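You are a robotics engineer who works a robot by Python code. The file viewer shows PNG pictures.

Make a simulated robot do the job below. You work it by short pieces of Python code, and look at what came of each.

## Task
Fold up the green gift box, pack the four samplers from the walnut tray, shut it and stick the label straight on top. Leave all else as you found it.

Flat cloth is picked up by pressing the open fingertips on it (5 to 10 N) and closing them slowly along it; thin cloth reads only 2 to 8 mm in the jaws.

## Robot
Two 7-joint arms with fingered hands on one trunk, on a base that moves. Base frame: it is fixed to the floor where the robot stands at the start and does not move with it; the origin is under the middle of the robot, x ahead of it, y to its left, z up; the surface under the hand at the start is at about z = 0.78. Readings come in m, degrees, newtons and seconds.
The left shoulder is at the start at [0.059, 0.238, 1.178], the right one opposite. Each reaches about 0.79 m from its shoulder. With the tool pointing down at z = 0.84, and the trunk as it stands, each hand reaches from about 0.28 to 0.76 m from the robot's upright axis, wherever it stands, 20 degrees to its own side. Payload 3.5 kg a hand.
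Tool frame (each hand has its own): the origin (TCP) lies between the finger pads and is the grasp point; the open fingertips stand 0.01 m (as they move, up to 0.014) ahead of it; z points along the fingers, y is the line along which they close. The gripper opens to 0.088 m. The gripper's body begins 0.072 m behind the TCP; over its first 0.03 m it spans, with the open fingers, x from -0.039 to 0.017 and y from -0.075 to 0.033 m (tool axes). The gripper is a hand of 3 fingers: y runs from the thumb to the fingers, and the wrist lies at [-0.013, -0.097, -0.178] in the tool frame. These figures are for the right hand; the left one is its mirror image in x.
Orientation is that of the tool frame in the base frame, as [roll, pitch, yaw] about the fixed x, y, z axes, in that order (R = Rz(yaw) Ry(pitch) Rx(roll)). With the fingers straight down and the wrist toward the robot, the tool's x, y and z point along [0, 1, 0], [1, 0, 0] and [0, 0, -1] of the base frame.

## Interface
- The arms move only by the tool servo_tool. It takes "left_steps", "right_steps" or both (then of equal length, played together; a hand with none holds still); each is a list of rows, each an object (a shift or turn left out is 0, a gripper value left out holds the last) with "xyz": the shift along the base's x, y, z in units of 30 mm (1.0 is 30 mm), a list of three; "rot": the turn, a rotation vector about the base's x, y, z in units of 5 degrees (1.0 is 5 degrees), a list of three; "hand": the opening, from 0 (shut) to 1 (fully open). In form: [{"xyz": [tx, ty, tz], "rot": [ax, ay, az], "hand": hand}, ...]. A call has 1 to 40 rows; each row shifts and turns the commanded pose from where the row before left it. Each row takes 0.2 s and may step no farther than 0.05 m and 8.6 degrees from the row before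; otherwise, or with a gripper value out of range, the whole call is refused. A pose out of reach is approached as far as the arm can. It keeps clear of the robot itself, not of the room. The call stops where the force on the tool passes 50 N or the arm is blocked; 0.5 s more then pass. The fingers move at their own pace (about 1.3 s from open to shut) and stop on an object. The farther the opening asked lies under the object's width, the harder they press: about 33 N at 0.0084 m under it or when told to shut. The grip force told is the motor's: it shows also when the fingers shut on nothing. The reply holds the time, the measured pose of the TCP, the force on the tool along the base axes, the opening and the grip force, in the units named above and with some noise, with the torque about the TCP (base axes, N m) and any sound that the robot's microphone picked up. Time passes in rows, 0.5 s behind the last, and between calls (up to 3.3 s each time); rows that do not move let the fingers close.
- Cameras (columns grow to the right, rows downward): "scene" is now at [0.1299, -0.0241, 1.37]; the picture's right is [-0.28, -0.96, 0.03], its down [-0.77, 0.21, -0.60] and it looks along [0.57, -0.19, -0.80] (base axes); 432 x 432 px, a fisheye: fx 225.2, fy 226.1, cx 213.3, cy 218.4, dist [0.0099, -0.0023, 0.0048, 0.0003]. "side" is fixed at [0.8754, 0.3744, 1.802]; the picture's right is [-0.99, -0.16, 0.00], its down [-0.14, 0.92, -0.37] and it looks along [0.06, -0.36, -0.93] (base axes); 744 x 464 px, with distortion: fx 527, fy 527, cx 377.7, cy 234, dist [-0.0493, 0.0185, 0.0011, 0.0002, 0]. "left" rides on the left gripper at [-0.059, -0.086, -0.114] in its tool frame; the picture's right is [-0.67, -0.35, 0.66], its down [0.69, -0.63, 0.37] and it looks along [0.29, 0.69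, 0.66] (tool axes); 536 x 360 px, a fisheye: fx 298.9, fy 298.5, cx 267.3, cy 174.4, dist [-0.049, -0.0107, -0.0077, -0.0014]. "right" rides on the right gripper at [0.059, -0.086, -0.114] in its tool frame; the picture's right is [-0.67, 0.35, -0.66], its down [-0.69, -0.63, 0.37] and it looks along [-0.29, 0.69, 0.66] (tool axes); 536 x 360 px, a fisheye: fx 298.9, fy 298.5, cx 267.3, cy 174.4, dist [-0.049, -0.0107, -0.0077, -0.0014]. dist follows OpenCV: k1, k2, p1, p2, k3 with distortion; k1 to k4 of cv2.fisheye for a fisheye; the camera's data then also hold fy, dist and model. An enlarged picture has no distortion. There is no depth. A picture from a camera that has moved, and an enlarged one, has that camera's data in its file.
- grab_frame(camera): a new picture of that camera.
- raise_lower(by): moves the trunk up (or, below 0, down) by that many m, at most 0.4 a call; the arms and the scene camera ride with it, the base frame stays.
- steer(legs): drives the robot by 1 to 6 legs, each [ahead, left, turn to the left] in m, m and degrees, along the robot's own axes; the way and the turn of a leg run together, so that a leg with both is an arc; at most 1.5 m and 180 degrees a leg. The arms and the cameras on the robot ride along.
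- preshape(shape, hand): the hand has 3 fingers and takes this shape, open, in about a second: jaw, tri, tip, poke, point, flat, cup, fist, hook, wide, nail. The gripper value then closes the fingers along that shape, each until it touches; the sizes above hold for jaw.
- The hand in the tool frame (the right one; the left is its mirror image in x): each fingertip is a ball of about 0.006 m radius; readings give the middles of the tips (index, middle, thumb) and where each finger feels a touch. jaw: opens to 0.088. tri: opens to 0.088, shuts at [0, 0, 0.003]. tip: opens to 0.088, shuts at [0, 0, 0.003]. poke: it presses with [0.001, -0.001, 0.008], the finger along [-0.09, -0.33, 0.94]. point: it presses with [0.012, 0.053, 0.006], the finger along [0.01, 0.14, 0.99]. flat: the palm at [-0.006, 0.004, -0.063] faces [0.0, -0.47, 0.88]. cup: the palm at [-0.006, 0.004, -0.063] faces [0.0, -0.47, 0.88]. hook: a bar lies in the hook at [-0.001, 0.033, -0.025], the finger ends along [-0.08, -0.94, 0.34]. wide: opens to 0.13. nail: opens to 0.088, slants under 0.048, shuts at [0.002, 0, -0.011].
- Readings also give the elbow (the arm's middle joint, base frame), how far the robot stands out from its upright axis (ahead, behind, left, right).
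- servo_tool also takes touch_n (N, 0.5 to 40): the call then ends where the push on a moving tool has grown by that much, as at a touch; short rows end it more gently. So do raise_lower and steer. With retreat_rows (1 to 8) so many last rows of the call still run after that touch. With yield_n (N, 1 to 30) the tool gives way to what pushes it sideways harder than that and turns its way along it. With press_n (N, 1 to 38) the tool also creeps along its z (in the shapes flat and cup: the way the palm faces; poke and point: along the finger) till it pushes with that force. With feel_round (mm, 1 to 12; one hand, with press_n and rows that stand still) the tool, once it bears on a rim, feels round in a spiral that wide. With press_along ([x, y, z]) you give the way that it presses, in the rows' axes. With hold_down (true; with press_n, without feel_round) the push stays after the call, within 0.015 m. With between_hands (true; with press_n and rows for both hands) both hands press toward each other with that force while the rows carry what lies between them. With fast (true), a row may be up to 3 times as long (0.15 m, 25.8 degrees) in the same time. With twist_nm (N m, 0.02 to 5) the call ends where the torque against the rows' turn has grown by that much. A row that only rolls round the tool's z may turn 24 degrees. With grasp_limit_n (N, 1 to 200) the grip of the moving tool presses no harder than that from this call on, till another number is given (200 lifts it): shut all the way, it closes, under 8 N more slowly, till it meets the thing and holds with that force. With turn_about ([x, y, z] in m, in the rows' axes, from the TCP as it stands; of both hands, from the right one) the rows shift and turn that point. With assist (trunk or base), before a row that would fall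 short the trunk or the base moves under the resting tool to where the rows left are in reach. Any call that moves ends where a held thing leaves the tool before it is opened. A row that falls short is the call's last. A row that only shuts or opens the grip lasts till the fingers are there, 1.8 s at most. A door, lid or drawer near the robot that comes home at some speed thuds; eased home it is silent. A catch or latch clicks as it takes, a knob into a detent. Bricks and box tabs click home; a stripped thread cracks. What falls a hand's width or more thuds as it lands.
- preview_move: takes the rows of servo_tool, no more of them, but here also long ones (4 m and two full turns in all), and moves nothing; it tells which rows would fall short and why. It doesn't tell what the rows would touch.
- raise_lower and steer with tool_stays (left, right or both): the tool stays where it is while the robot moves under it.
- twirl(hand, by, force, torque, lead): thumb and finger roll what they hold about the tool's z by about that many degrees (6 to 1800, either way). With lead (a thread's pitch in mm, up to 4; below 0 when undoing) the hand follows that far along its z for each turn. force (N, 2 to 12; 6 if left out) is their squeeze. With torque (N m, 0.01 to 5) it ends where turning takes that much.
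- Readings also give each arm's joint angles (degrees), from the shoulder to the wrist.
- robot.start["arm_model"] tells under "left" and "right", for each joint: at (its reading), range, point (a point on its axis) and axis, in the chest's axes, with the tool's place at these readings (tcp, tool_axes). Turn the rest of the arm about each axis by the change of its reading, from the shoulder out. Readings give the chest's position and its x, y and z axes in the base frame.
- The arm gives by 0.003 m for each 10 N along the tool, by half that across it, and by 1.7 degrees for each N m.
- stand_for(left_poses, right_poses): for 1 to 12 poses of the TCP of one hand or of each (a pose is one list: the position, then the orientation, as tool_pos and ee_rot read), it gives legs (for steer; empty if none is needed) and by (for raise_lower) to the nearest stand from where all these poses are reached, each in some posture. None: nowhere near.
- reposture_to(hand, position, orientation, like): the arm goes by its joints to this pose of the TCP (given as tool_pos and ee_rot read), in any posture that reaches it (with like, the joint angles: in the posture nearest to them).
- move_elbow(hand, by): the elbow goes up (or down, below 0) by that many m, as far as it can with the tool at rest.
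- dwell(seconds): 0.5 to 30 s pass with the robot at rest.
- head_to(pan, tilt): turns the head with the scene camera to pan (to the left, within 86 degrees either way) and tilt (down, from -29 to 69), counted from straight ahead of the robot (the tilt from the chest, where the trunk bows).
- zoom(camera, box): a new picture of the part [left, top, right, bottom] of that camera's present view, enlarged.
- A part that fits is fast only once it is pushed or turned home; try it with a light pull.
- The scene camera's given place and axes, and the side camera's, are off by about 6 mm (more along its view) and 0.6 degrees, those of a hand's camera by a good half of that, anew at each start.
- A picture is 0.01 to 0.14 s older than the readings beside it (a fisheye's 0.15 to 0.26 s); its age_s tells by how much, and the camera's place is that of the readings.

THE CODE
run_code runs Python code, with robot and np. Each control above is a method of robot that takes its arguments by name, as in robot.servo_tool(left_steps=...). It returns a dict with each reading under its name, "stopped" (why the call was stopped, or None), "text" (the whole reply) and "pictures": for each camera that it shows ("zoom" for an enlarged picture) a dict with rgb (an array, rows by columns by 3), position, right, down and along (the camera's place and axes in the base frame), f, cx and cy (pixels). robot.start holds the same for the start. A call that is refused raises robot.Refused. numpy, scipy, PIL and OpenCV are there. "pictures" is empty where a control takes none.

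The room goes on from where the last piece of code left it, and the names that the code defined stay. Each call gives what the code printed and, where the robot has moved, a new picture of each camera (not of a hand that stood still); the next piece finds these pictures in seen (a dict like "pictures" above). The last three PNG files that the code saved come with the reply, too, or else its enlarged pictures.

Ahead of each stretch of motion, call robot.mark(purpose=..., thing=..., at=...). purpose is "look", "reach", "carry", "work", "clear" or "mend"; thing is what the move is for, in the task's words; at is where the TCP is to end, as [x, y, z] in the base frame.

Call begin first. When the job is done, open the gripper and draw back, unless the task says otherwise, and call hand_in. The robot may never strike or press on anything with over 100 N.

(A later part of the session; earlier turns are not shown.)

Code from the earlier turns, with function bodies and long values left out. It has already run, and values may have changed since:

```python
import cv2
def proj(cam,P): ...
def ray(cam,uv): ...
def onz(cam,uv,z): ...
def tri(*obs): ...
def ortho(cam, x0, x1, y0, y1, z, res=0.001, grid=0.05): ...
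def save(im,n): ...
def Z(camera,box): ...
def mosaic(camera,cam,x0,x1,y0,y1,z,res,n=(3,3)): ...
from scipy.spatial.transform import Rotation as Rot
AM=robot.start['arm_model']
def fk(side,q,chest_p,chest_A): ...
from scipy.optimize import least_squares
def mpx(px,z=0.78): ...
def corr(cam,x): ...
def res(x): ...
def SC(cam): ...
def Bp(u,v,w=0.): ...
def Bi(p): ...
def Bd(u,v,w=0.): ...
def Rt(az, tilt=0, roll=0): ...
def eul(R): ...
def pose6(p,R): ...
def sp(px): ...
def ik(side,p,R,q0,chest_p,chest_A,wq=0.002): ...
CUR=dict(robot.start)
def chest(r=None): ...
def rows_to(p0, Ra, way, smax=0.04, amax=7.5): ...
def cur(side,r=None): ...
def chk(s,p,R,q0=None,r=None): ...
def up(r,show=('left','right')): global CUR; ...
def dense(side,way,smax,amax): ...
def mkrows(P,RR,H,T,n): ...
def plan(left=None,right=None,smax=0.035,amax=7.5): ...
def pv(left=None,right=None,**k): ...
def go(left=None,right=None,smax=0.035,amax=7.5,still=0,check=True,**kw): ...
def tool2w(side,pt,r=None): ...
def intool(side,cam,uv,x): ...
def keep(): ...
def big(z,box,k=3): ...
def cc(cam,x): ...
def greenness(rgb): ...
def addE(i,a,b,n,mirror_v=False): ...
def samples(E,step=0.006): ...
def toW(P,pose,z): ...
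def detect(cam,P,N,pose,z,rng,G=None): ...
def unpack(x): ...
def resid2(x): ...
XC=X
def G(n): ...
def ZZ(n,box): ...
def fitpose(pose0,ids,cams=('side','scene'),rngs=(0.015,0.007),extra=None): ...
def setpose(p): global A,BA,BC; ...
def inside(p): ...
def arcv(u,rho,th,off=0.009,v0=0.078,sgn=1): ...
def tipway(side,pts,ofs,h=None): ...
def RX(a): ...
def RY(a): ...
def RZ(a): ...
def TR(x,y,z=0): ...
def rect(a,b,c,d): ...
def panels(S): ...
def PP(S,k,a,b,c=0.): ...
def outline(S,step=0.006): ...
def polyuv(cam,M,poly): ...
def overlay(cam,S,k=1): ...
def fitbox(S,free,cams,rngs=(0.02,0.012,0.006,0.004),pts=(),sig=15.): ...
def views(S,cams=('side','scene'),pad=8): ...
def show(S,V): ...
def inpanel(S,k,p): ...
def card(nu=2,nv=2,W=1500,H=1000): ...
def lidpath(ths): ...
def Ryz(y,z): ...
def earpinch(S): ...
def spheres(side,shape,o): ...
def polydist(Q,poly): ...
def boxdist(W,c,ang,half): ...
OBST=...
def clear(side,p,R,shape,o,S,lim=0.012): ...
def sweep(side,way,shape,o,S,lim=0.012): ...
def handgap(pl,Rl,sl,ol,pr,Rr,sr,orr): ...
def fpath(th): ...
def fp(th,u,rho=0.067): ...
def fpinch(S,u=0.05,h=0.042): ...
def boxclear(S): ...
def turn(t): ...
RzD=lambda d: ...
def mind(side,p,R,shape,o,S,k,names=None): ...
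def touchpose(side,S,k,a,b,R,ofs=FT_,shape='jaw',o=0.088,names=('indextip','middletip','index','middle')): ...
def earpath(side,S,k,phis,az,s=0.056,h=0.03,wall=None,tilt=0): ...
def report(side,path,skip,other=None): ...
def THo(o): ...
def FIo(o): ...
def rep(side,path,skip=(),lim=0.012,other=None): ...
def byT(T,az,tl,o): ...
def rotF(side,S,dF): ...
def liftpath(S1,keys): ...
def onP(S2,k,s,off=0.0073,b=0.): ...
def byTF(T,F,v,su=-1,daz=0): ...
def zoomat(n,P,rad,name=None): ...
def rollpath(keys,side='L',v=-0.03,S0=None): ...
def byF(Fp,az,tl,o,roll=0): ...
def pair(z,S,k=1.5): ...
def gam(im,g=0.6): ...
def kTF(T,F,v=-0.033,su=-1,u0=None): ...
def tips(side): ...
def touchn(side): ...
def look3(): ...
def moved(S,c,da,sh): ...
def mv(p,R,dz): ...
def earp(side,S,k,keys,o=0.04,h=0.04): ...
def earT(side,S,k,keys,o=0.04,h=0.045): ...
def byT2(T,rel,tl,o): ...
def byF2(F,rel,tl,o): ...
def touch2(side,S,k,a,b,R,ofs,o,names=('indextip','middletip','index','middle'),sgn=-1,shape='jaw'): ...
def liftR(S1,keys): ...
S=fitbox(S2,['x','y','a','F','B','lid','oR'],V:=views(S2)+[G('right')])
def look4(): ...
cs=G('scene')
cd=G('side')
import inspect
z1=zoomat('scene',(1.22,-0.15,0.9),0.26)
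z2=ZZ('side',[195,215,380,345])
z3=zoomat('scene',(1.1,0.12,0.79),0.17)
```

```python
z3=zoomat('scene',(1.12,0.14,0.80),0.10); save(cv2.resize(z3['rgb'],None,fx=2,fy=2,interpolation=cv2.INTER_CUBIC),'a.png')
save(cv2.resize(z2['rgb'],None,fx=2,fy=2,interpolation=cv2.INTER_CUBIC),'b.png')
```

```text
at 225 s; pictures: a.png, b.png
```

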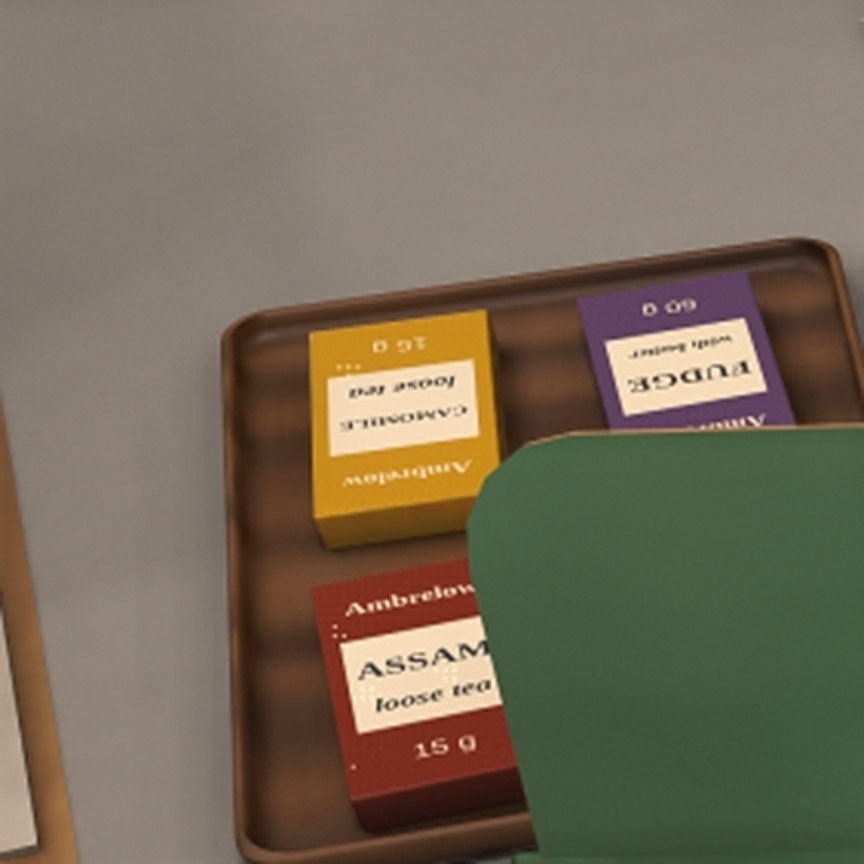

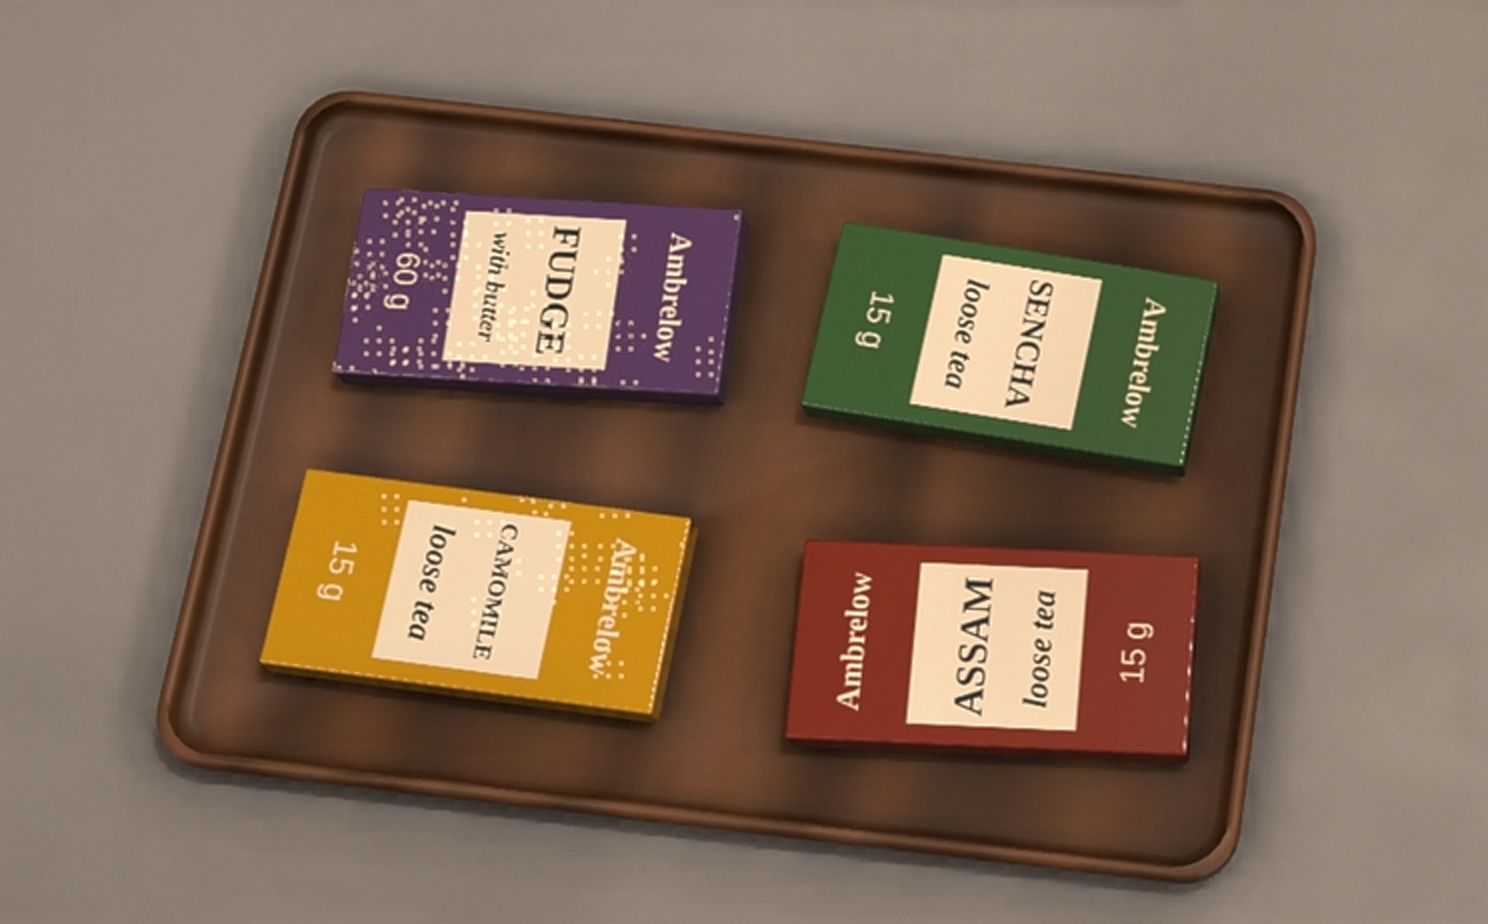

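```python
h=lambda u,v:((u-0.5)/2,(v-0.5)/2)
prs={'Yfl':((310,332),(260,662)),'Yfr':((487,309),(307,470)),'Ynl':((314,518),(651,712)),'Rfl':((312,588),(786,737)),'Rnl':((351,799),(1186,753)),'Pfl':((578,297),(333,371)),'Pfr':((749,273),(365,189))}
for k,(a,b) in prs.items():
    p,e=tri((z3,h(*a)),(z2,h(*b))); print(k,p.round(4),np.round(e,4))
for k,t,b in [('Y',(314,518),(331,548)),('R',(351,799),(369,832))]:
    p=tri((z3,h(*t)),(z2,h(*prs[k+'nl'][1])))[0]
    o,w=ray(z3,h(*t)); s=np.linalg.norm((p-o)[:2])/np.linalg.norm(w[:2]); zt=(o+w*s)[2]
    o,w=ray(z3,h(*b)); s=np.linalg.norm((p-o)[:2])/np.linalg.norm(w[:2]); print(k,zt,(o+w*s),zt-(o+w*s)[2])
cor={'purple':[(365,189),(741,210),(719,393),(333,371)],'green':[(844,223),(1217,281),(1182,467),(803,405)],'yellow':[(307,470),(691,519),(651,712),(260,662)],'red':[(806,541),(1198,558),(1186,753),(786,737)]}
for zz in (0.803,0.808):
  for k,c in cor.items():
    P=np.array([onz(z2,h(*u),zz) for u in c]); d=(P[0]-P[1]+P[3]-P[2])/2; e=(P[3]-P[0]+P[2]-P[1])/2
    print(zz,k,P.mean(0).round(4),np.linalg.norm(d).round(4),np.linalg.norm(e).round(4),np.degrees(np.arctan2(d[1],d[0])).round(1))
```

```text
Yfl [1.2234 0.1891 0.7912] [0.0008 0.0008]
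Yfr [1.2245 0.1334 0.7912] [0.001 0.001]
Ynl [1.1133 0.1873 0.7915] [0.0004 0.0004]
Rfl [1.0753 0.1882 0.7913] [0.0008 0.0008]
Rnl [0.9659 0.1768 0.7925] [0.0004 0.0004]
Pfl [1.2244 0.1041 0.7916] [0.001 0.001]
Pfr [1.2295 0.0484 0.7901] [0.001 0.001]
Y 0.7915955339444253 [1.11359911 0.18567934 0.78073606] 0.010859470882074396
R 0.7926702483928068 [0.96620405 0.17553631 0.78085058] 0.011819666316687516
0.803 purple [1.1682 0.076  0.803 ] 0.1087 0.0547 5.1
0.803 green [1.0331 0.0718 0.803 ] 0.1081 0.0551 -0.9
0.803 yellow [1.1652 0.1636 0.803 ] 0.1087 0.0547 1.1
0.803 red [1.0217 0.1581 0.803 ] 0.1085 0.0545 6.1
0.808 purple [1.1668 0.0775 0.808 ] 0.1082 0.0544 5.1
0.808 green [1.0323 0.0733 0.808 ] 0.1076 0.0549 -0.9
0.808 yellow [1.1638 0.1647 0.808 ] 0.1081 0.0544 1.1
0.808 red [1.021  0.1592 0.808 ] 0.108 0.0542 6.1
at 225 s; pictures: none, as the robot has not moved
```

```python
print(robot.start['text'][:3000])
print({k:CUR[k] for k in ['trunk travel left (down, up)','stands out','chest position','chest axes','robot x, y, heading']})
z4=ZZ('side',[80,100,380,230]); save(cv2.resize(z4['rgb'],None,fx=2,fy=2,interpolation=cv2.INTER_CUBIC),'a.png')
save(cv2.resize(z1['rgb'],None,fx=2,fy=2,interpolation=cv2.INTER_CUBIC),'b.png')
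print(OBST)
```

```text
time_s: 0.0
left_tool_pos: [0.5645, 0.1181, 1.0043]
left_ee_rot: [-179.9, 0.0, 90.0]
left_force: [0.1, 0.6, -0.9]
left_wrist_torque: [0.0, 0.01, -0.01]
left_opening: 0.0876
left_grip_force: 0.1
left_shape: jaw
left_fingertips: [[-0.0052, 0.0485, 0.0021], [0.0092, 0.0499, 0.003], [0.0002, -0.0501, 0.0015]]
left_joint angles: [51.6, -8.2, 6.2, 100.6, 35.5, -133.8, 54.3]
left_elbow: [0.2687, 0.1623, 0.9753]
right_tool_pos: [0.4678, -0.2445, 0.9956]
right_ee_rot: [-180.0, 0.0, 90.0]
right_force: [0.2, 0.1, -0.3]
right_wrist_torque: [0.01, -0.01, -0.02]
right_opening: 0.0874
right_grip_force: 0.0
right_shape: jaw
right_fingertips: [[0.0051, 0.0487, 0.0017], [-0.0094, 0.05, 0.0031], [0.0004, -0.0507, 0.0015]]
right_joint angles: [42.3, -12.3, 25.3, 127.6, 54.2, -159.7, 47.4]
right_elbow: [0.2294, -0.1629, 0.9396]
trunk travel left (down, up): [-0.252, 0.203]
robot x, y, heading: [-0.003, -0.0056, -0.0]
stands out: [0.629, 0.23, 0.313, 0.316]
chest position: [0.006, -0.0007, 1.1751]
chest axes: [[0.9936, 0.0, -0.1131], [0.0, 1.0, 0.0003], [0.1131, -0.0003, 0.9936]]
head pan, tilt: [-16.5, 46.9]
{'trunk travel left (down, up)': [-0.252, 0.203], 'stands out': [0.569, 0.23, 0.447, 0.446], 'chest position': [0.0006, -0.0009, 1.176], 'chest axes': [[0.9942, 0.0, -0.1073], [0.0001, 1.0, 0.0009], [0.1073, -0.0009, 0.9942]], 'robot x, y, heading': [-0.003, -0.0056, -0.0]}
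{'table': ((0.973, -0.085, 0.7645), 8.0, (0.601, 0.341, 0.015)), 'table2': ((0.93, 0.62, 0.72), 8.0, (0.66, 0.345, 0.018)), 'disp': ((0.603, -0.365, 0.818), 8.4, (0.059, 0.05, 0.04)), 'label': ((0.606, -0.4, 0.858), 8.4, (0.038, 0.057, 0.002)), 'glass': ((0.507, 0.355, 0.79), 0, (0.033, 0.033, 0.05)), 'posts': ((0.8, 0.395, 0.8), 8, (0.23, 0.012, 0.05))}
at 225 s; pictures: a.png, b.png
```

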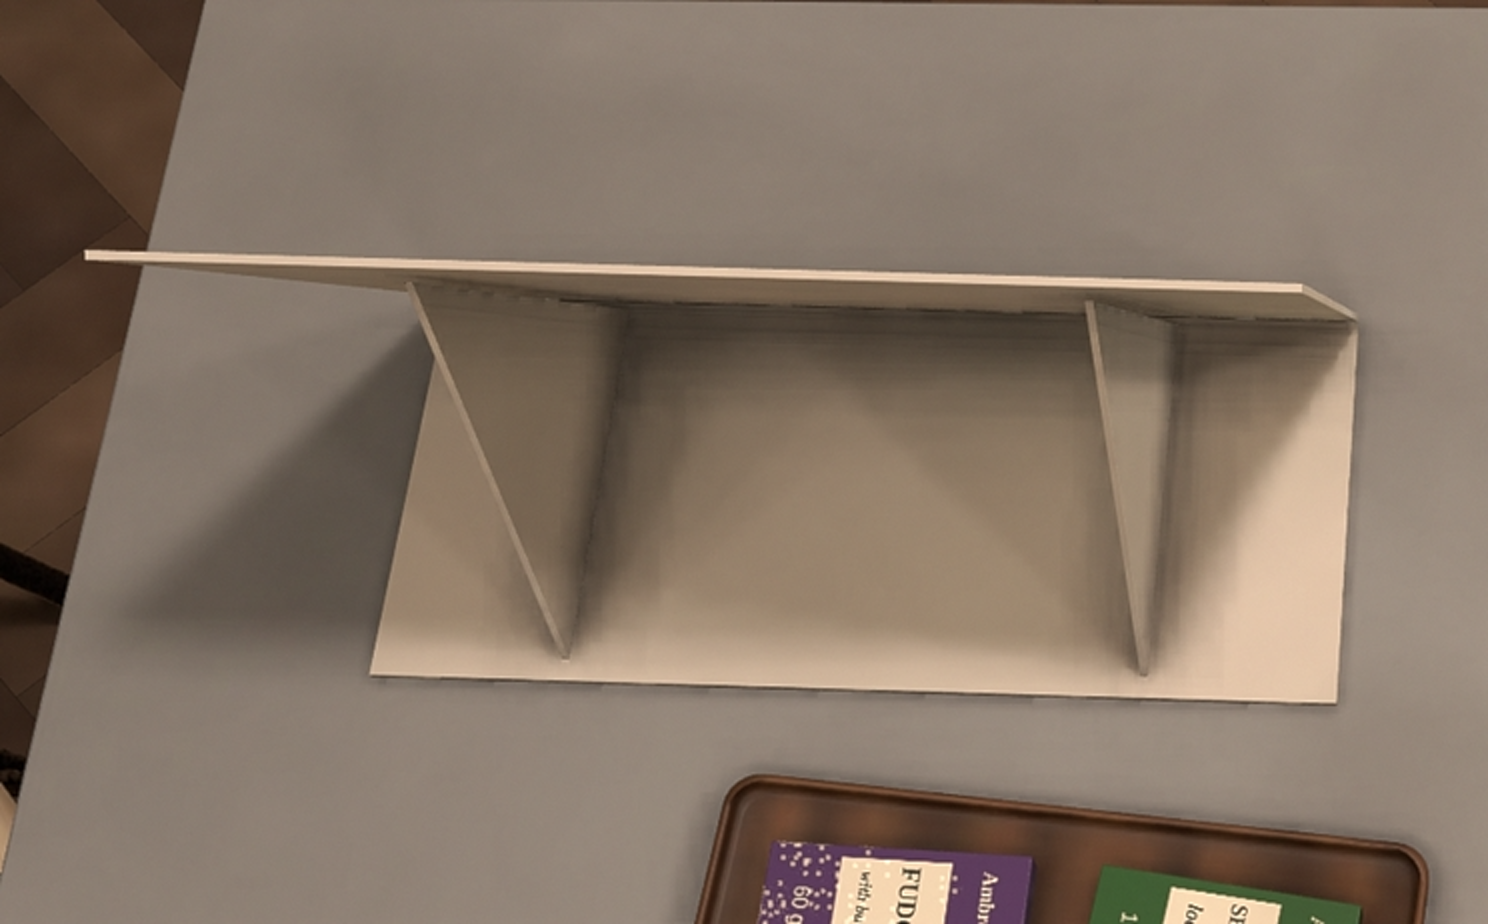

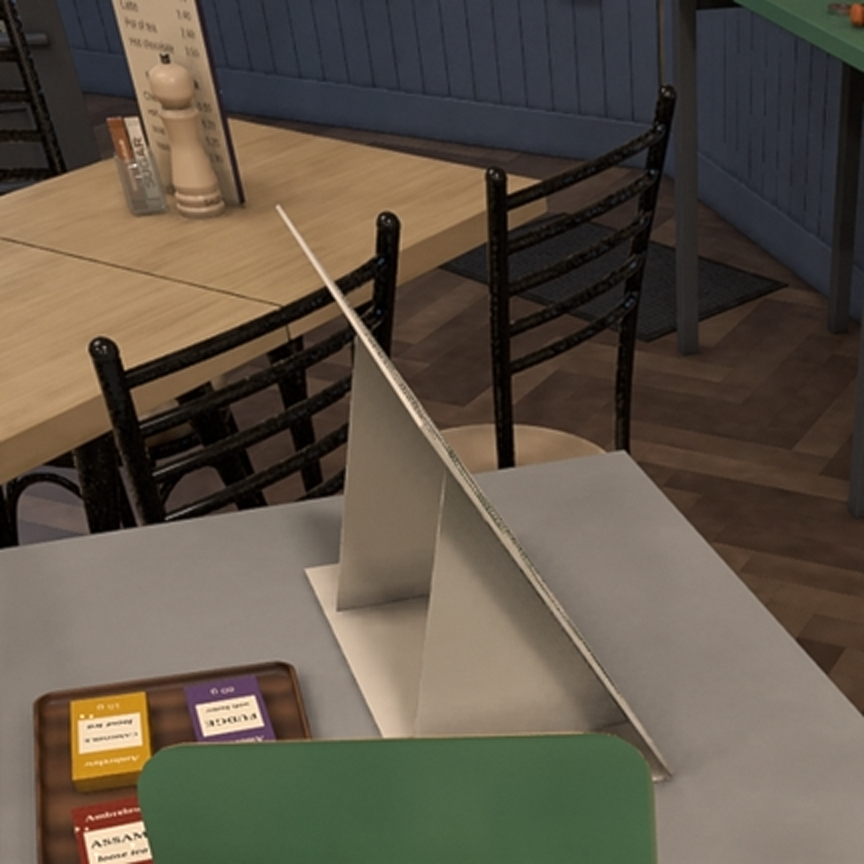

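```python
for k,(a,b) in {'topfar':((278,207),(86,255)),'topnear':((423,425),(1302,288)),'botnear':((670,775),(1357,318)),'basefb':((305,570),(371,675)),'ribfb':((337,611),(567,658)),'ribnt':((445,470),(1089,301))}.items():
    p,e=tri((z1,h(*a)),(z4,h(*b))); print(k,p.round(3),np.round(e,4))
print(onz(z4,h(1143,675),0.781),onz(z4,h(1337,704),0.781))
for s in ('left','right'):
    print(s,np.round(AM[s]['point'],3).tolist(),np.round(AM[s]['axis'],2).tolist(),AM[s]['at'],AM[s]['range'])
print(Rt(0,0,0).round(2),Rt(90,0,20).round(2),Rt(0,20,0).round(2))
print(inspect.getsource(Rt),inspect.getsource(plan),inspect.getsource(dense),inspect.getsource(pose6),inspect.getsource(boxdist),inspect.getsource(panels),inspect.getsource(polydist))
```

```text
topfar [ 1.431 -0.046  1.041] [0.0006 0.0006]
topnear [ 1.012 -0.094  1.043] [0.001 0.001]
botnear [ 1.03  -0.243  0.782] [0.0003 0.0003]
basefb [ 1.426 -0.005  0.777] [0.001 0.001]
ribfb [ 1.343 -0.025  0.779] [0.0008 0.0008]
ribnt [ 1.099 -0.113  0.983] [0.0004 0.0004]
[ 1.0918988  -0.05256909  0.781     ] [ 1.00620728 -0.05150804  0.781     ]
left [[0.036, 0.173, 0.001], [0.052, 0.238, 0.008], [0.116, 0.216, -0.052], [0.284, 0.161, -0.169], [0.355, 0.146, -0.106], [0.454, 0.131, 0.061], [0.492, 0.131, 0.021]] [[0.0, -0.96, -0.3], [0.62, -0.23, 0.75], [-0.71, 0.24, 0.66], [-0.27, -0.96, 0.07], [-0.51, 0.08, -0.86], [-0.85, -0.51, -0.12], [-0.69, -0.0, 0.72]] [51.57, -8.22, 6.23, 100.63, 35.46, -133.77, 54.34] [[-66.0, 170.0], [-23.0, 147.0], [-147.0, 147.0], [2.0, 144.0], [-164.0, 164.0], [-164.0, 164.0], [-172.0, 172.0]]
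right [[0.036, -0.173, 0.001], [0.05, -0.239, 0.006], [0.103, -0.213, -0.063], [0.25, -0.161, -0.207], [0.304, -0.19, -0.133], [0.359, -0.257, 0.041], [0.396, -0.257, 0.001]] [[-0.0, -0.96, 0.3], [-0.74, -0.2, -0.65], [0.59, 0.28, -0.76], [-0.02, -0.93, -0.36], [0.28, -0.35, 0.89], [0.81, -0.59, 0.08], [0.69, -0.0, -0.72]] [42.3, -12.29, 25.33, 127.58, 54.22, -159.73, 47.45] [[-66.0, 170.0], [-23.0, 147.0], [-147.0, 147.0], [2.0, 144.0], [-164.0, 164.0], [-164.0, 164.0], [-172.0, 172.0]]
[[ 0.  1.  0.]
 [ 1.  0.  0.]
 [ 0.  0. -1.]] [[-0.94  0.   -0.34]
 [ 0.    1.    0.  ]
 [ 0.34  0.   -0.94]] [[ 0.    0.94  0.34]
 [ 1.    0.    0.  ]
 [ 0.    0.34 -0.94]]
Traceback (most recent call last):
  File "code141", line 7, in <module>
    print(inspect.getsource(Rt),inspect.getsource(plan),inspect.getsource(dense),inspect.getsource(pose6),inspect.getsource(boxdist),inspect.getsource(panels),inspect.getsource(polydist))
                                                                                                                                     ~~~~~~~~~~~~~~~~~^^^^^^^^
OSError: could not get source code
at 225 s; pictures: none, as the robot has not moved
```

```python
print(XC)
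for k,(M,poly) in panels(S).items(): print(k,np.round(M[:3,3],3),np.round(poly,4).tolist())
```

```text
{'left': array([ 0.00523207,  0.00271988,  0.00270446,  0.00032981, -0.00096247,
       -0.00050876]), 'right': array([-0.009036  ,  0.00250703, -0.00229485,  0.00511546, -0.00043266,
       -0.0005277 ]), 'scene': array([ 0.00050287,  0.0043563 ,  0.00178291, -0.00218759, -0.00065117,
       -0.01436815]), 'side': array([-7.55253753e-03,  2.19613086e-03,  7.37541315e-03, -4.87569336e-03,
        1.57959065e-03,  3.01232090e-05])}
(S)
base [ 0.488 -0.001  0.781] [[-0.1188, -0.078], [0.1188, -0.078], [0.1188, 0.078], [-0.1188, 0.078]]
F [0.411 0.015 0.781] [[-0.1176, 0.0], [0.1176, 0.0], [0.1176, -0.0768], [-0.1176, -0.0768]]
eFL [0.434 0.13  0.781] [[0.0, -0.003], [-0.066, -0.003], [-0.0718, -0.008], [-0.0718, -0.059], [-0.047, -0.072], [0.0, -0.0745]]
eFR [ 0.388 -0.101  0.781] [[0.0, -0.003], [0.066, -0.003], [0.0718, -0.008], [0.0718, -0.059], [0.047, -0.072], [0.0, -0.0745]]
B [ 0.564 -0.016  0.781] [[-0.1176, 0.0], [0.1176, 0.0], [0.1176, 0.0785], [-0.1176, 0.0785]]
eBL [0.587 0.099 0.781] [[0.0, 0.003], [-0.066, 0.003], [-0.0718, 0.008], [-0.0718, 0.059], [-0.047, 0.072], [0.0, 0.0745]]
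eBR [ 0.541 -0.131  0.781] [[0.0, 0.003], [0.066, 0.003], [0.0718, 0.008], [0.0718, 0.059], [0.047, 0.072], [0.0, 0.0745]]
lid [ 0.569 -0.017  0.859] [[-0.1103, 0.0], [0.1103, 0.0], [0.1103, 0.149], [-0.1103, 0.149]]
tuck [ 0.62  -0.027  0.999] [[-0.105, 0.0], [0.105, 0.0], [0.105, 0.05], [0.099, 0.064], [0.085, 0.072], [-0.085, 0.072], [-0.099, 0.064], [-0.105, 0.05]]
dL [0.591 0.091 0.859] [[0.0, 0.001], [-0.017, 0.006], [-0.033, 0.018], [-0.052, 0.04], [-0.069, 0.063], [-0.069, 0.116], [0.0, 0.142]]
oL [0.511 0.116 0.781] [[0.0, -0.0775], [-0.081, -0.0775], [-0.081, 0.0775], [0.0, 0.0775]]
sL [0.511 0.116 0.862] [[0.0, -0.074], [-0.0065, -0.074], [-0.0065, 0.074], [0.0, 0.074]]
iL [0.51  0.109 0.862] [[0.0, -0.074], [-0.077, -0.0706], [-0.077, 0.0706], [0.0, 0.074]]
dR [ 0.548 -0.125  0.859] [[0.0, 0.001], [0.017, 0.006], [0.033, 0.018], [0.052, 0.04], [0.069, 0.063], [0.069, 0.116], [0.0, 0.142]]
oR [ 0.465 -0.117  0.781] [[0.0, -0.0775], [0.081, -0.0775], [0.081, 0.0775], [0.0, 0.0775]]
sR [ 0.465 -0.117  0.862] [[0.0, -0.074], [0.0065, -0.074], [0.0065, 0.074], [0.0, 0.074]]
iR [ 0.466 -0.111  0.862] [[0.0, -0.074], [0.077, -0.0706], [0.077, 0.0706], [0.0, 0.074]]
at 225 s; pictures: none, as the robot has not moved
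```

```python
cl=G('left'); cr=G('right')
save(np.vstack([gam(cl['rgb'],0.7),gam(cr['rgb'],0.7)]),'a.png')
SAM={'green':(1.0355,0.068,-0.9),'red':(1.024,0.1555,6.1),'purple':(1.1715,0.0725,5.1),'yellow':(1.1685,0.161,1.1)}
for roll in (0,-20,-35):
    ps=[pose6(np.array([x,y,0.79]),Rt(90+a,0,roll)) for x,y,a in SAM.values()]
    r=robot.stand_for(left_poses=ps); print(roll,r['text'])
r=robot.preview_move(left_steps=[{'xyz':[0,0,1]}]); print({k:v for k,v in r.items() if k!='pictures'})
```

```text
0 legs: [[0.975, -0.6, 0.0]]
by: -0.1
-20 legs: [[0.975, -0.6, 0.0]]
by: -0.1
-35 legs: [[0.975, -0.6, 0.0]]
by: -0.1
{'stopped': None, 'text': 'every row is in reach\nleft fingertips at the last pose, as now bent (base frame): [[0.473, 0.117, 0.808], [0.485, 0.113, 0.808], [0.48, 0.131, 0.807]]', 'every row is in reach': '', 'left fingertips at the last pose, as now bent (base frame)': [[0.473, 0.117, 0.808], [0.485, 0.113, 0.808], [0.48, 0.131, 0.807]]}
at 225 s; pictures: scene, side, a.png
```

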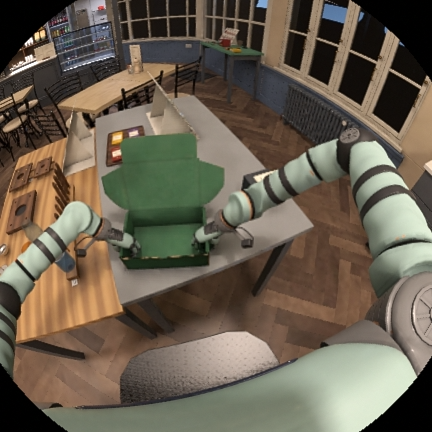

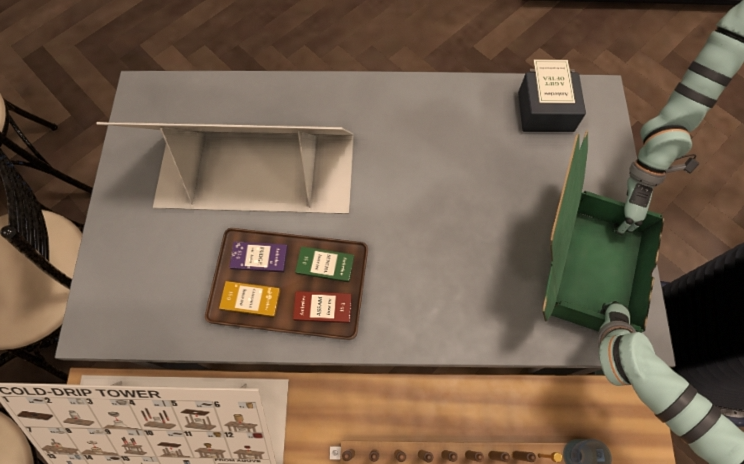

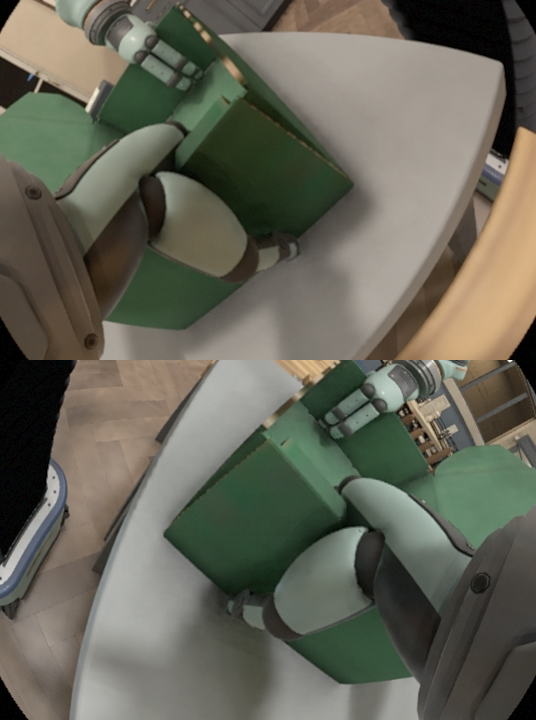

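```python
ims=[]
for z in (0.45,0.65,0.78):
    row=[cv2.resize(gam(ortho(c,-0.1,0.45,-0.35,0.35,z,0.002,0.1),0.55),None,fx=1,fy=1) for c in (cs,cd,cl,cr)]
    ims.append(np.hstack(row))
save(np.vstack(ims),'a.png')
save(np.hstack([gam(cl['rgb'],0.4),gam(cr['rgb'],0.4)]),'b.png')
```

```text
at 225 s; pictures: a.png, b.png
```

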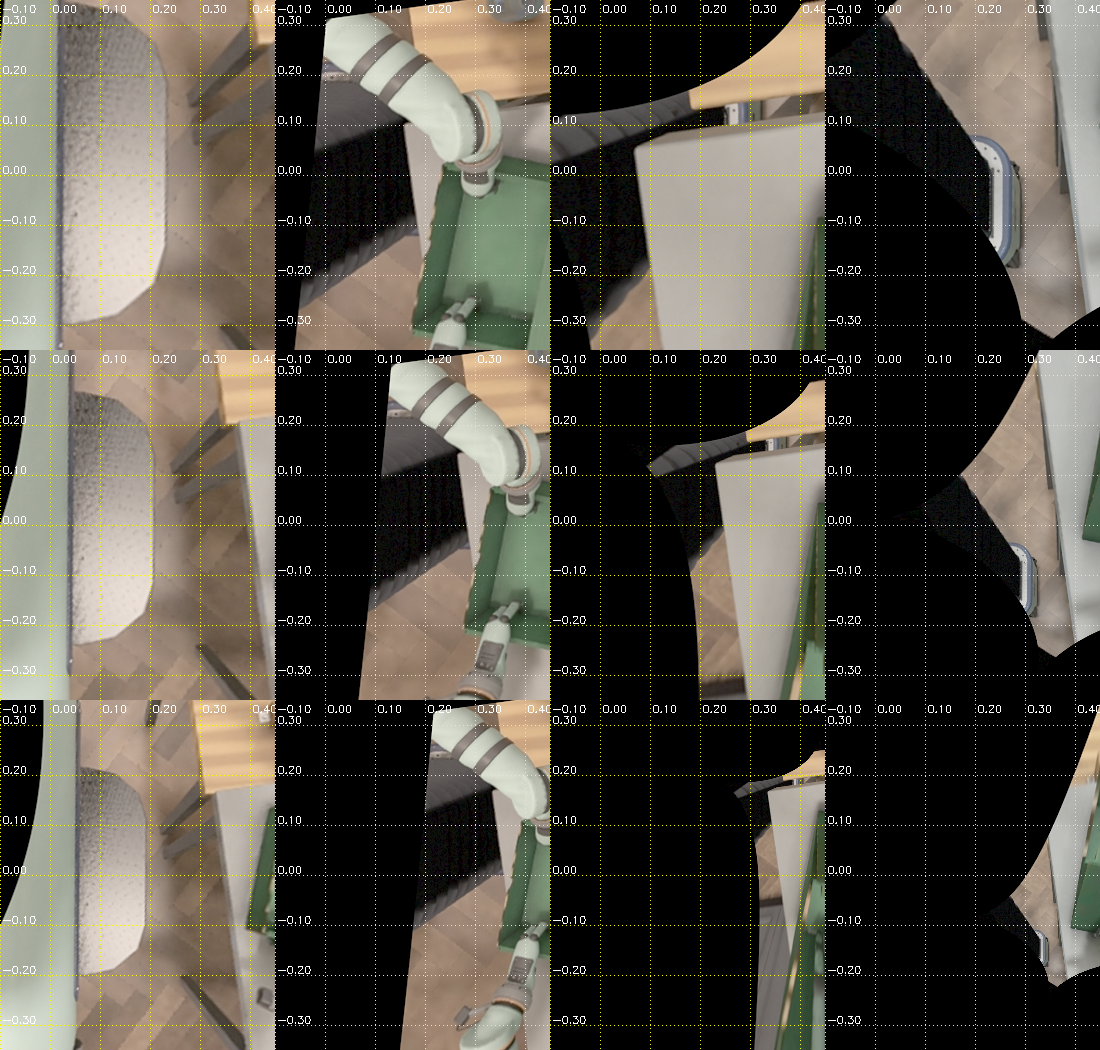

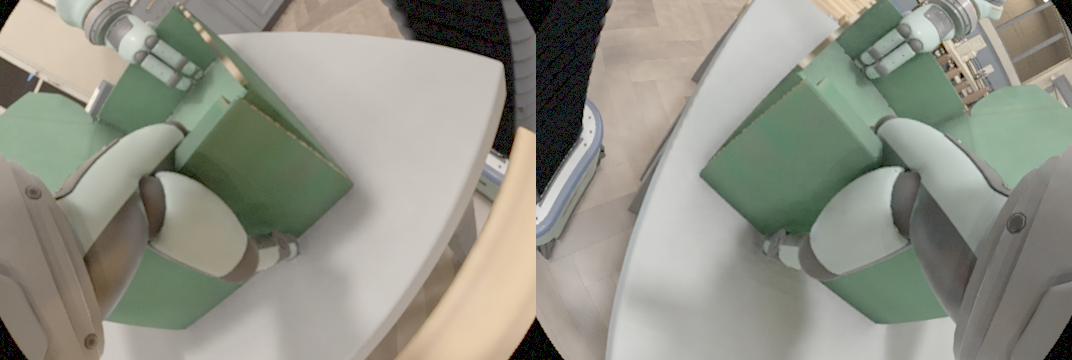

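```python
CARD=[np.array([(1.030,-0.243,0.782),(1.448,-0.190,0.782),(1.431,-0.043,1.043),(1.012,-0.096,1.043)]),
      np.array([(1.092,-0.053,0.781),(1.115,-0.23,0.781),(1.099,-0.115,0.99)]),np.array([(1.343,-0.025,0.781),(1.366,-0.2,0.781),(1.35,-0.085,0.99)])]
def pd3(W,poly):
    e1=poly[1]-poly[0]; e1/=np.linalg.norm(e1); n=np.cross(e1,poly[2]-poly[0]); n/=np.linalg.norm(n); M=np.stack([e1,np.cross(n,e1),n],1)
    return polydist((W-poly[0])@M,((poly-poly[0])@M)[:,:2])
def carddist(W): return np.min([pd3(W,p) for p in CARD],0)
def armsph(pts):
    P=[];r=[]
    for (a,b,ra,rb) in [(1,2,.06,.055),(2,3,.055,.05),(3,4,.052,.048),(4,5,.045,.045)]:
        for t in np.linspace(0,1,7): P.append(pts[a]*(1-t)+pts[b]*t); r.append(ra*(1-t)+rb*t)
    return np.array(P),np.array(r)
def chestat(bx,by,hd,d):
    Q=RzD(hd); pit=6.2+70*d; A_=(Q@Rot.from_euler('y',pit,degrees=True).as_matrix()).T
    return np.array([bx,by,0])+Q@np.array([0.004+0.38*d,0.004,1.176-d]),A_
def edgegap(bx,by,hd):
    n=np.array([-np.sin(np.radians(7.9)),np.cos(np.radians(7.9))]); d=(np.array([0.422,-0.506])-[bx,by])@n
    m=RzD(hd)[:2,:2].T@n; return d-((0.10 if m[0]>0 else 0.14)*abs(m[0])+0.105*abs(m[1])+0.09)
def swivel(side,p,R,cp,cA,seeds):
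    out=[]
    for q0 in seeds:
        q,e,a,pts=ik(side,p,R,q0,cp,cA)
        if e<0.001 and a<0.5:
            P,r=armsph(pts); N,Q,s=spheres(side,'jaw',0.07)
            out.append((q,pts,(carddist(P)-r).min(),(carddist(p+Q@R.T)-s).min(),(P[:,2]-r).min()-0.78))
    return out
seeds=[[60,70,q3,60,q5,q6,q7] for q3 in(-90,-30,30,90) for q5,q6,q7 in((0,-90,0),(60,-130,60),(-60,-90,0))]
for bx,hd,d in [(0.88,10,0.12),(0.88,25,0.12),(0.92,35,0.15)]:
    by=-0.7; by+=(edgegap(bx,by,hd)-0.035)/0.99
    cp,cA=chestat(bx,by,hd,d); print('stand',bx,round(by,3),hd,d,'shoulder',fk('left',seeds[0],cp,cA)[2][1].round(3))
    for k in('yellow','purple'):
      for roll in(-25,-40):
        x,y,a=SAM[k]; o=swivel('left',np.array([x-0.015,y,0.79]),Rt(90+a,0,roll),cp,cA,seeds)
        print(' ',k,roll,len(o))
        for q,pts,c1,c2,c3 in sorted(o,key=lambda t:t[1][3][2])[::max(1,len(o)//4)]: print('     ',q.round(0),'elb',pts[3].round(2),'card',round(c1,3),round(c2,3),'tab',round(c3,3))
```

```text
stand 0.88 -0.678 10 0.12 shoulder [ 0.94  -0.422  1.053]
  yellow -25 12
      [ 31.  42.  67.  70.  34. -85.  51.] elb [ 0.99 -0.2   0.85] card -0.019 0.112 tab 0.021
      [ 48.  38.  85.  71.  17. -86.  33.] elb [ 1.07 -0.21  0.87] card -0.048 0.112 tab 0.038
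      [ 64.  39. 103.  71.  -3. -79.  12.] elb [ 1.12 -0.22  0.92] card -0.048 0.112 tab 0.089
      [ 51. 107. -89.  71.  85. -14. 101.] elb [ 0.93 -0.13  1.11] card 0.021 0.112 tab 0.121
  yellow -40 12
      [ 24.  40.  69.  71.  47. -75.  50.] elb [ 0.96 -0.21  0.84] card 0.011 0.114 tab 0.006
      [ 10.  48.  53.  71.  57. -64.  62.] elb [ 0.9  -0.19  0.86] card 0.068 0.114 tab 0.028
      [ 65.  41. 113.  71.  10. -82.   7.] elb [ 1.12 -0.21  0.92] card -0.044 0.114 tab 0.085
      [ 50. 106. -96.  72. 113.  10.  73.] elb [ 0.92 -0.13  1.11] card 0.026 0.114 tab 0.093
  purple -25 12
      [  33.   24.   69.   98.   29. -100.   59.] elb [ 1.02 -0.27  0.8 ] card -0.046 0.022 tab -0.032
      [ 44.  21.  80.  98.  20. -98.  45.] elb [ 1.07 -0.29  0.82] card -0.044 0.022 tab -0.016
      [ 71.  22. 105.  98.  -2. -86.  12.] elb [ 1.18 -0.3   0.91] card -0.042 0.022 tab 0.073
      [  49.  115.  -84.   98. -150.   33.  -43.] elb [ 0.9  -0.14  1.15] card -0.013 0.022 tab 0.121
  purple -40 11
      [ 22.  24.  67. 100.  42. -87.  65.] elb [ 0.96 -0.28  0.78] card -0.0 0.03 tab -0.048
      [ 39.  19.  84. 100.  34. -92.  47.] elb [ 1.05 -0.3   0.8 ] card -0.048 0.03 tab -0.033
      [  4.  35.  52.  99.  47. -76.  84.] elb [ 0.87 -0.24  0.81] card 0.033 0.03 tab -0.02
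      [ 75.  26. 116. 100.  12. -89.   4.] elb [ 1.18 -0.29  0.92] card -0.041 0.03 tab 0.086
      [  37.  115.  -81.  100.    0.  -30. -152.] elb [ 0.9  -0.14  1.15] card 0.001 0.03 tab 0.093
      [ -43.  132.  -22.   96.  -16.  -37. -105.] elb [ 1.   -0.16  1.17] card -0.03 0.03 tab 0.093
stand 0.88 -0.7 25 0.12 shoulder [ 0.872 -0.437  1.053]
  yellow -25 12
      [ 51.  39.  48.  55.  24. -75.  50.] elb [ 0.97 -0.2   0.89] card -0.009 0.112 tab 0.057
      [ 44.  49.  27.  54.  41. -72.  64.] elb [ 0.92 -0.18  0.9 ] card 0.034 0.112 tab 0.067
      [ 40.  63.  -1.  54.  58. -62.  76.] elb [ 0.88 -0.16  0.94] card 0.064 0.112 tab 0.102
      [  76.   84.  -94.   56. -102.   28. -106.] elb [ 0.9  -0.13  1.06] card 0.033 0.112 tab 0.121
  yellow -40 12
      [ 51.  34.  61.  58.  31. -70.  41.] elb [ 0.97 -0.22  0.87] card -0.007 0.114 tab 0.04
      [ 55.  32.  69.  59.  25. -71.  35.] elb [ 0.99 -0.22  0.88] card -0.027 0.114 tab 0.046
      [ 72.  30.  97.  59.   5. -69.  13.] elb [ 1.05 -0.22  0.93] card -0.049 0.114 tab 0.086
      [ 69.  87. -93.  59. -99.   8. -89.] elb [ 0.87 -0.13  1.06] card 0.059 0.114 tab 0.093
  purple -25 12
      [ 41.  25.  44.  86.  25. -93.  69.] elb [ 0.96 -0.26  0.82] card -0.014 0.022 tab -0.011
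      [ 54.  15.  62.  86.  11. -90.  49.] elb [ 1.03 -0.29  0.84] card -0.043 0.022 tab 0.005
      [ 74.   9.  88.  87.  -9. -78.  23.] elb [ 1.1  -0.31  0.9 ] card -0.045 0.022 tab 0.07
      [  68.   93.  -81.   87. -143.   47.  -72.] elb [ 0.85 -0.14  1.08] card 0.014 0.022 tab 0.121
  purple -40 12
      [ 34.  25.  45.  89.  34. -80.  69.] elb [ 0.92 -0.27  0.8 ] card 0.019 0.03 tab -0.029
      [ 53.  12.  70.  90.  22. -83.  44.] elb [ 1.03 -0.31  0.83] card -0.044 0.03 tab -0.005
      [ 76.  10. 100.  90.   6. -77.  13.] elb [ 1.11 -0.31  0.91] card -0.039 0.03 tab 0.075
      [  46.   95.  -62.   90. -160.   35.  -45.] elb [ 0.82 -0.14  1.07] card 0.033 0.03 tab 0.093
stand 0.92 -0.703 35 0.15 shoulder [ 0.876 -0.439  1.021]
  yellow -25 12
      [ 60.  34.  41.  57.  25. -81.  51.] elb [ 0.98 -0.2   0.87] card -0.01 0.112 tab 0.036
      [ 54.  45.  20.  57.  42. -78.  64.] elb [ 0.93 -0.18  0.88] card 0.035 0.112 tab 0.044
      [ 52.  59.  -6.  57.  59. -68.  75.] elb [ 0.89 -0.16  0.91] card 0.067 0.112 tab 0.081
      [  89.   79.  -99.   58. -104.   33. -110.] elb [ 0.89 -0.14  1.05] card 0.04 0.112 tab 0.121
  yellow -40 12
      [ 49.  41.  31.  61.  47. -69.  58.] elb [ 0.92 -0.19  0.85] card 0.049 0.114 tab 0.017
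      [ 62.  28.  60.  61.  28. -76.  39.] elb [ 1.   -0.22  0.85] card -0.025 0.114 tab 0.023
      [ 80.  23.  91.  62.   4. -74.  16.] elb [ 1.06 -0.22  0.91] card -0.043 0.114 tab 0.075
      [  79.   83.  -91.   62. -100.   16.  -99.] elb [ 0.86 -0.14  1.03] card 0.073 0.114 tab 0.093
  purple -25 12
      [ 49.  23.  37.  88.  28. -99.  70.] elb [ 0.97 -0.25  0.8 ] card -0.014 0.022 tab -0.032
      [ 42.  36.  22.  87.  41. -98.  85.] elb [ 0.91 -0.22  0.81] card 0.012 0.022 tab -0.019
      [ 79.   3.  81.  89.  -8. -84.  25.] elb [ 1.11 -0.31  0.88] card -0.045 0.022 tab 0.048
      [  84.   89.  -88.   89. -141.   51.  -79.] elb [ 0.84 -0.14  1.06] card 0.018 0.022 tab 0.121
  purple -40 11
      [ 41.  25.  36.  91.  38. -86.  72.] elb [ 0.93 -0.26  0.78] card 0.026 0.03 tab -0.051
      [ 38.  30.  31.  91.  41. -84.  78.] elb [ 0.9  -0.25  0.79] card 0.031 0.03 tab -0.046
      [ 62.   7.  67.  92.  20. -88.  42.] elb [ 1.05 -0.3   0.82] card -0.047 0.03 tab -0.016
      [ 81.   3.  92.  93.   6. -83.  18.] elb [ 1.12 -0.31  0.89] card -0.033 0.03 tab 0.055
      [ 36.  81. -27.  91.  52. -50. 125.] elb [ 0.79 -0.16  0.97] card 0.033 0.03 tab 0.093
      [  85.   92.  -97.   93. -157.   33.  -44.] elb [ 0.82 -0.14  1.07] card 0.033 0.03 tab 0.093
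at 225 s; pictures: none, as the robot has not moved
```

```python
def drawarm(cam,k=1):
    im=cv2.resize(cam['rgb'],None,fx=k,fy=k,interpolation=cv2.INTER_CUBIC); cp,cA=chest()
    for s in('left','right'):
        pts=fk(s,CUR[s+'_joint angles'],cp,cA)[2]; P,r=armsph(pts); uv=proj(cam,P)
        for p,u,rr in zip(P,uv,r):
            d=np.linalg.norm(p-cam['position']) if cam.get('model')=='fisheye' else (p-cam['position'])@cam['along']
            if np.abs(u).max()<3000: cv2.circle(im,(int(u[0]*k),int(u[1]*k)),int(rr/d*cam['f']*k),(255,255,0),1)
    return im
save(drawarm(cd,1.5),'a.png'); save(drawarm(cs,2),'b.png')
def best(side,p,R,cp,cA,q0,S2=None,wq=0.002):
    rg=np.array(AM[side]['range'],float); pn=panels(S2) if S2 else {}
    def cl(pts):
        P,r=armsph(pts); d=np.minimum(carddist(P),P[:,2]-0.78)
        for k in('lid','tuck','dL','dR'):
            if k in pn: M,poly=pn[k]; d=np.minimum(d,polydist((P-M[:3,3])@M[:3,:3],poly))
        return (d-r)
    def f(q):
        pp,RR,pts=fk(side,q,cp,cA)
        return np.r_[(pp-p)*1000,Rot.from_matrix(RR@R.T).as_rotvec()*200,np.maximum(0.1-cl(pts).min(),0)*10,(q-q0)*wq]
    o=least_squares(f,q0,bounds=(rg[:,0]+5,rg[:,1]-5),max_nfev=80); pts=fk(side,o.x,cp,cA)[2]
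    return o.x,np.linalg.norm(o.fun[:6]),cl(pts).min(),pts
S9={**S,'x':0.57,'y':-0.13,'a':5,'tuck':70,'dL':88,'dR':88}
import time; t0=time.time()
for bx,hd,d in [(0.80,25,0.1),(0.84,25,0.1),(0.84,25,0.16),(0.88,25,0.05),(0.88,25,0.1),(0.78,10,0.1)]:
    by=-0.7; by+=(edgegap(bx,by,hd)-0.035)/0.99
    cp,cA=chestat(bx,by,hd,d); print('stand',bx,round(by,3),hd,d)
    for k,roll in(('yellow',-30),('purple',-30),('green',-20)):
        x,y,a=SAM[k]; q,e,c,pts=best('left',np.array([x-0.015,y,0.79]),Rt(90+a,0,roll),cp,cA,np.array([45,75,-25,65,60,-50,90.]),S9)
        print('   ',k,q.round(0),'e',round(e,1),'clr',round(c,3),'elb',pts[3].round(2))
print(time.time()-t0)
```

```text
stand 0.8 -0.711 25 0.1
    yellow [ 70.  54. -48.  11.  87. -35.  55.] e 4.5 clr 0.023 elb [ 0.92 -0.19  1.01]
    purple [ 44.  64. -27.  66.  51. -61. 112.] e 0.0 clr 0.026 elb [ 0.81 -0.17  0.97]
    green [ 45.  95. -61.  86.  64. -42. 116.] e 0.0 clr 0.079 elb [ 0.73 -0.15  1.09]
stand 0.84 -0.705 25 0.1
    yellow [ 53.  64. -30.  38.  70. -43.  73.] e 0.0 clr 0.059 elb [ 0.88 -0.16  0.99]
    purple [ 35.  70. -24.  76.  53. -61. 116.] e 0.0 clr 0.026 elb [ 0.81 -0.16  0.98]
    green [ 15.  97. -31.  90.  62. -42. 114.] e 0.0 clr 0.079 elb [ 0.73 -0.16  1.09]
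stand 0.84 -0.705 25 0.16
    yellow [ 46.  71. -13.  55.  67. -58.  82.] e 0.0 clr 0.088 elb [ 0.85 -0.14  0.93]
    purple [ 32.  78. -12.  86.  61. -70. 118.] e 0.0 clr 0.026 elb [ 0.8  -0.14  0.94]
    green [ 21. 116. -42.  98.  69. -31. 118.] e 0.0 clr 0.077 elb [ 0.76 -0.17  1.12]
stand 0.88 -0.7 25 0.05
    yellow [ 48.  59. -32.  29.  74. -34.  62.] e 0.0 clr 0.033 elb [ 0.91 -0.17  1.02]
    purple [ 29.  67. -26.  72.  46. -52. 116.] e 0.0 clr 0.026 elb [ 0.82 -0.17  1.01]
    green [  6.  87. -25.  86.  55. -41. 111.] e 0.0 clr 0.079 elb [ 0.74 -0.17  1.09]
stand 0.88 -0.7 25 0.1
    yellow [ 39.  66. -15.  50.  65. -48.  77.] e 0.0 clr 0.069 elb [ 0.87 -0.15  0.97]
    purple [ 26.  76. -21.  83.  53. -58. 120.] e 0.0 clr 0.026 elb [ 0.81 -0.15  0.99]
    green [ -5. 103. -19.  93.  58. -34. 119.] e 0.0 clr 0.078 elb [ 0.75 -0.16  1.12]
stand 0.78 -0.692 10 0.1
    yellow [ 28.  71.  -6.  44.  66. -46.  79.] e 0.0 clr 0.07 elb [ 0.87 -0.15  0.98]
    purple [ 16.  87. -23.  79.  56. -51. 131.] e 0.0 clr 0.026 elb [ 0.82 -0.14  1.04]
    green [ 43. 114. -85.  94.  44. -24. 146.] e 0.0 clr 0.073 elb [ 0.8  -0.15  1.17]
31.194584846496582
at 225 s; pictures: a.png, b.png
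```

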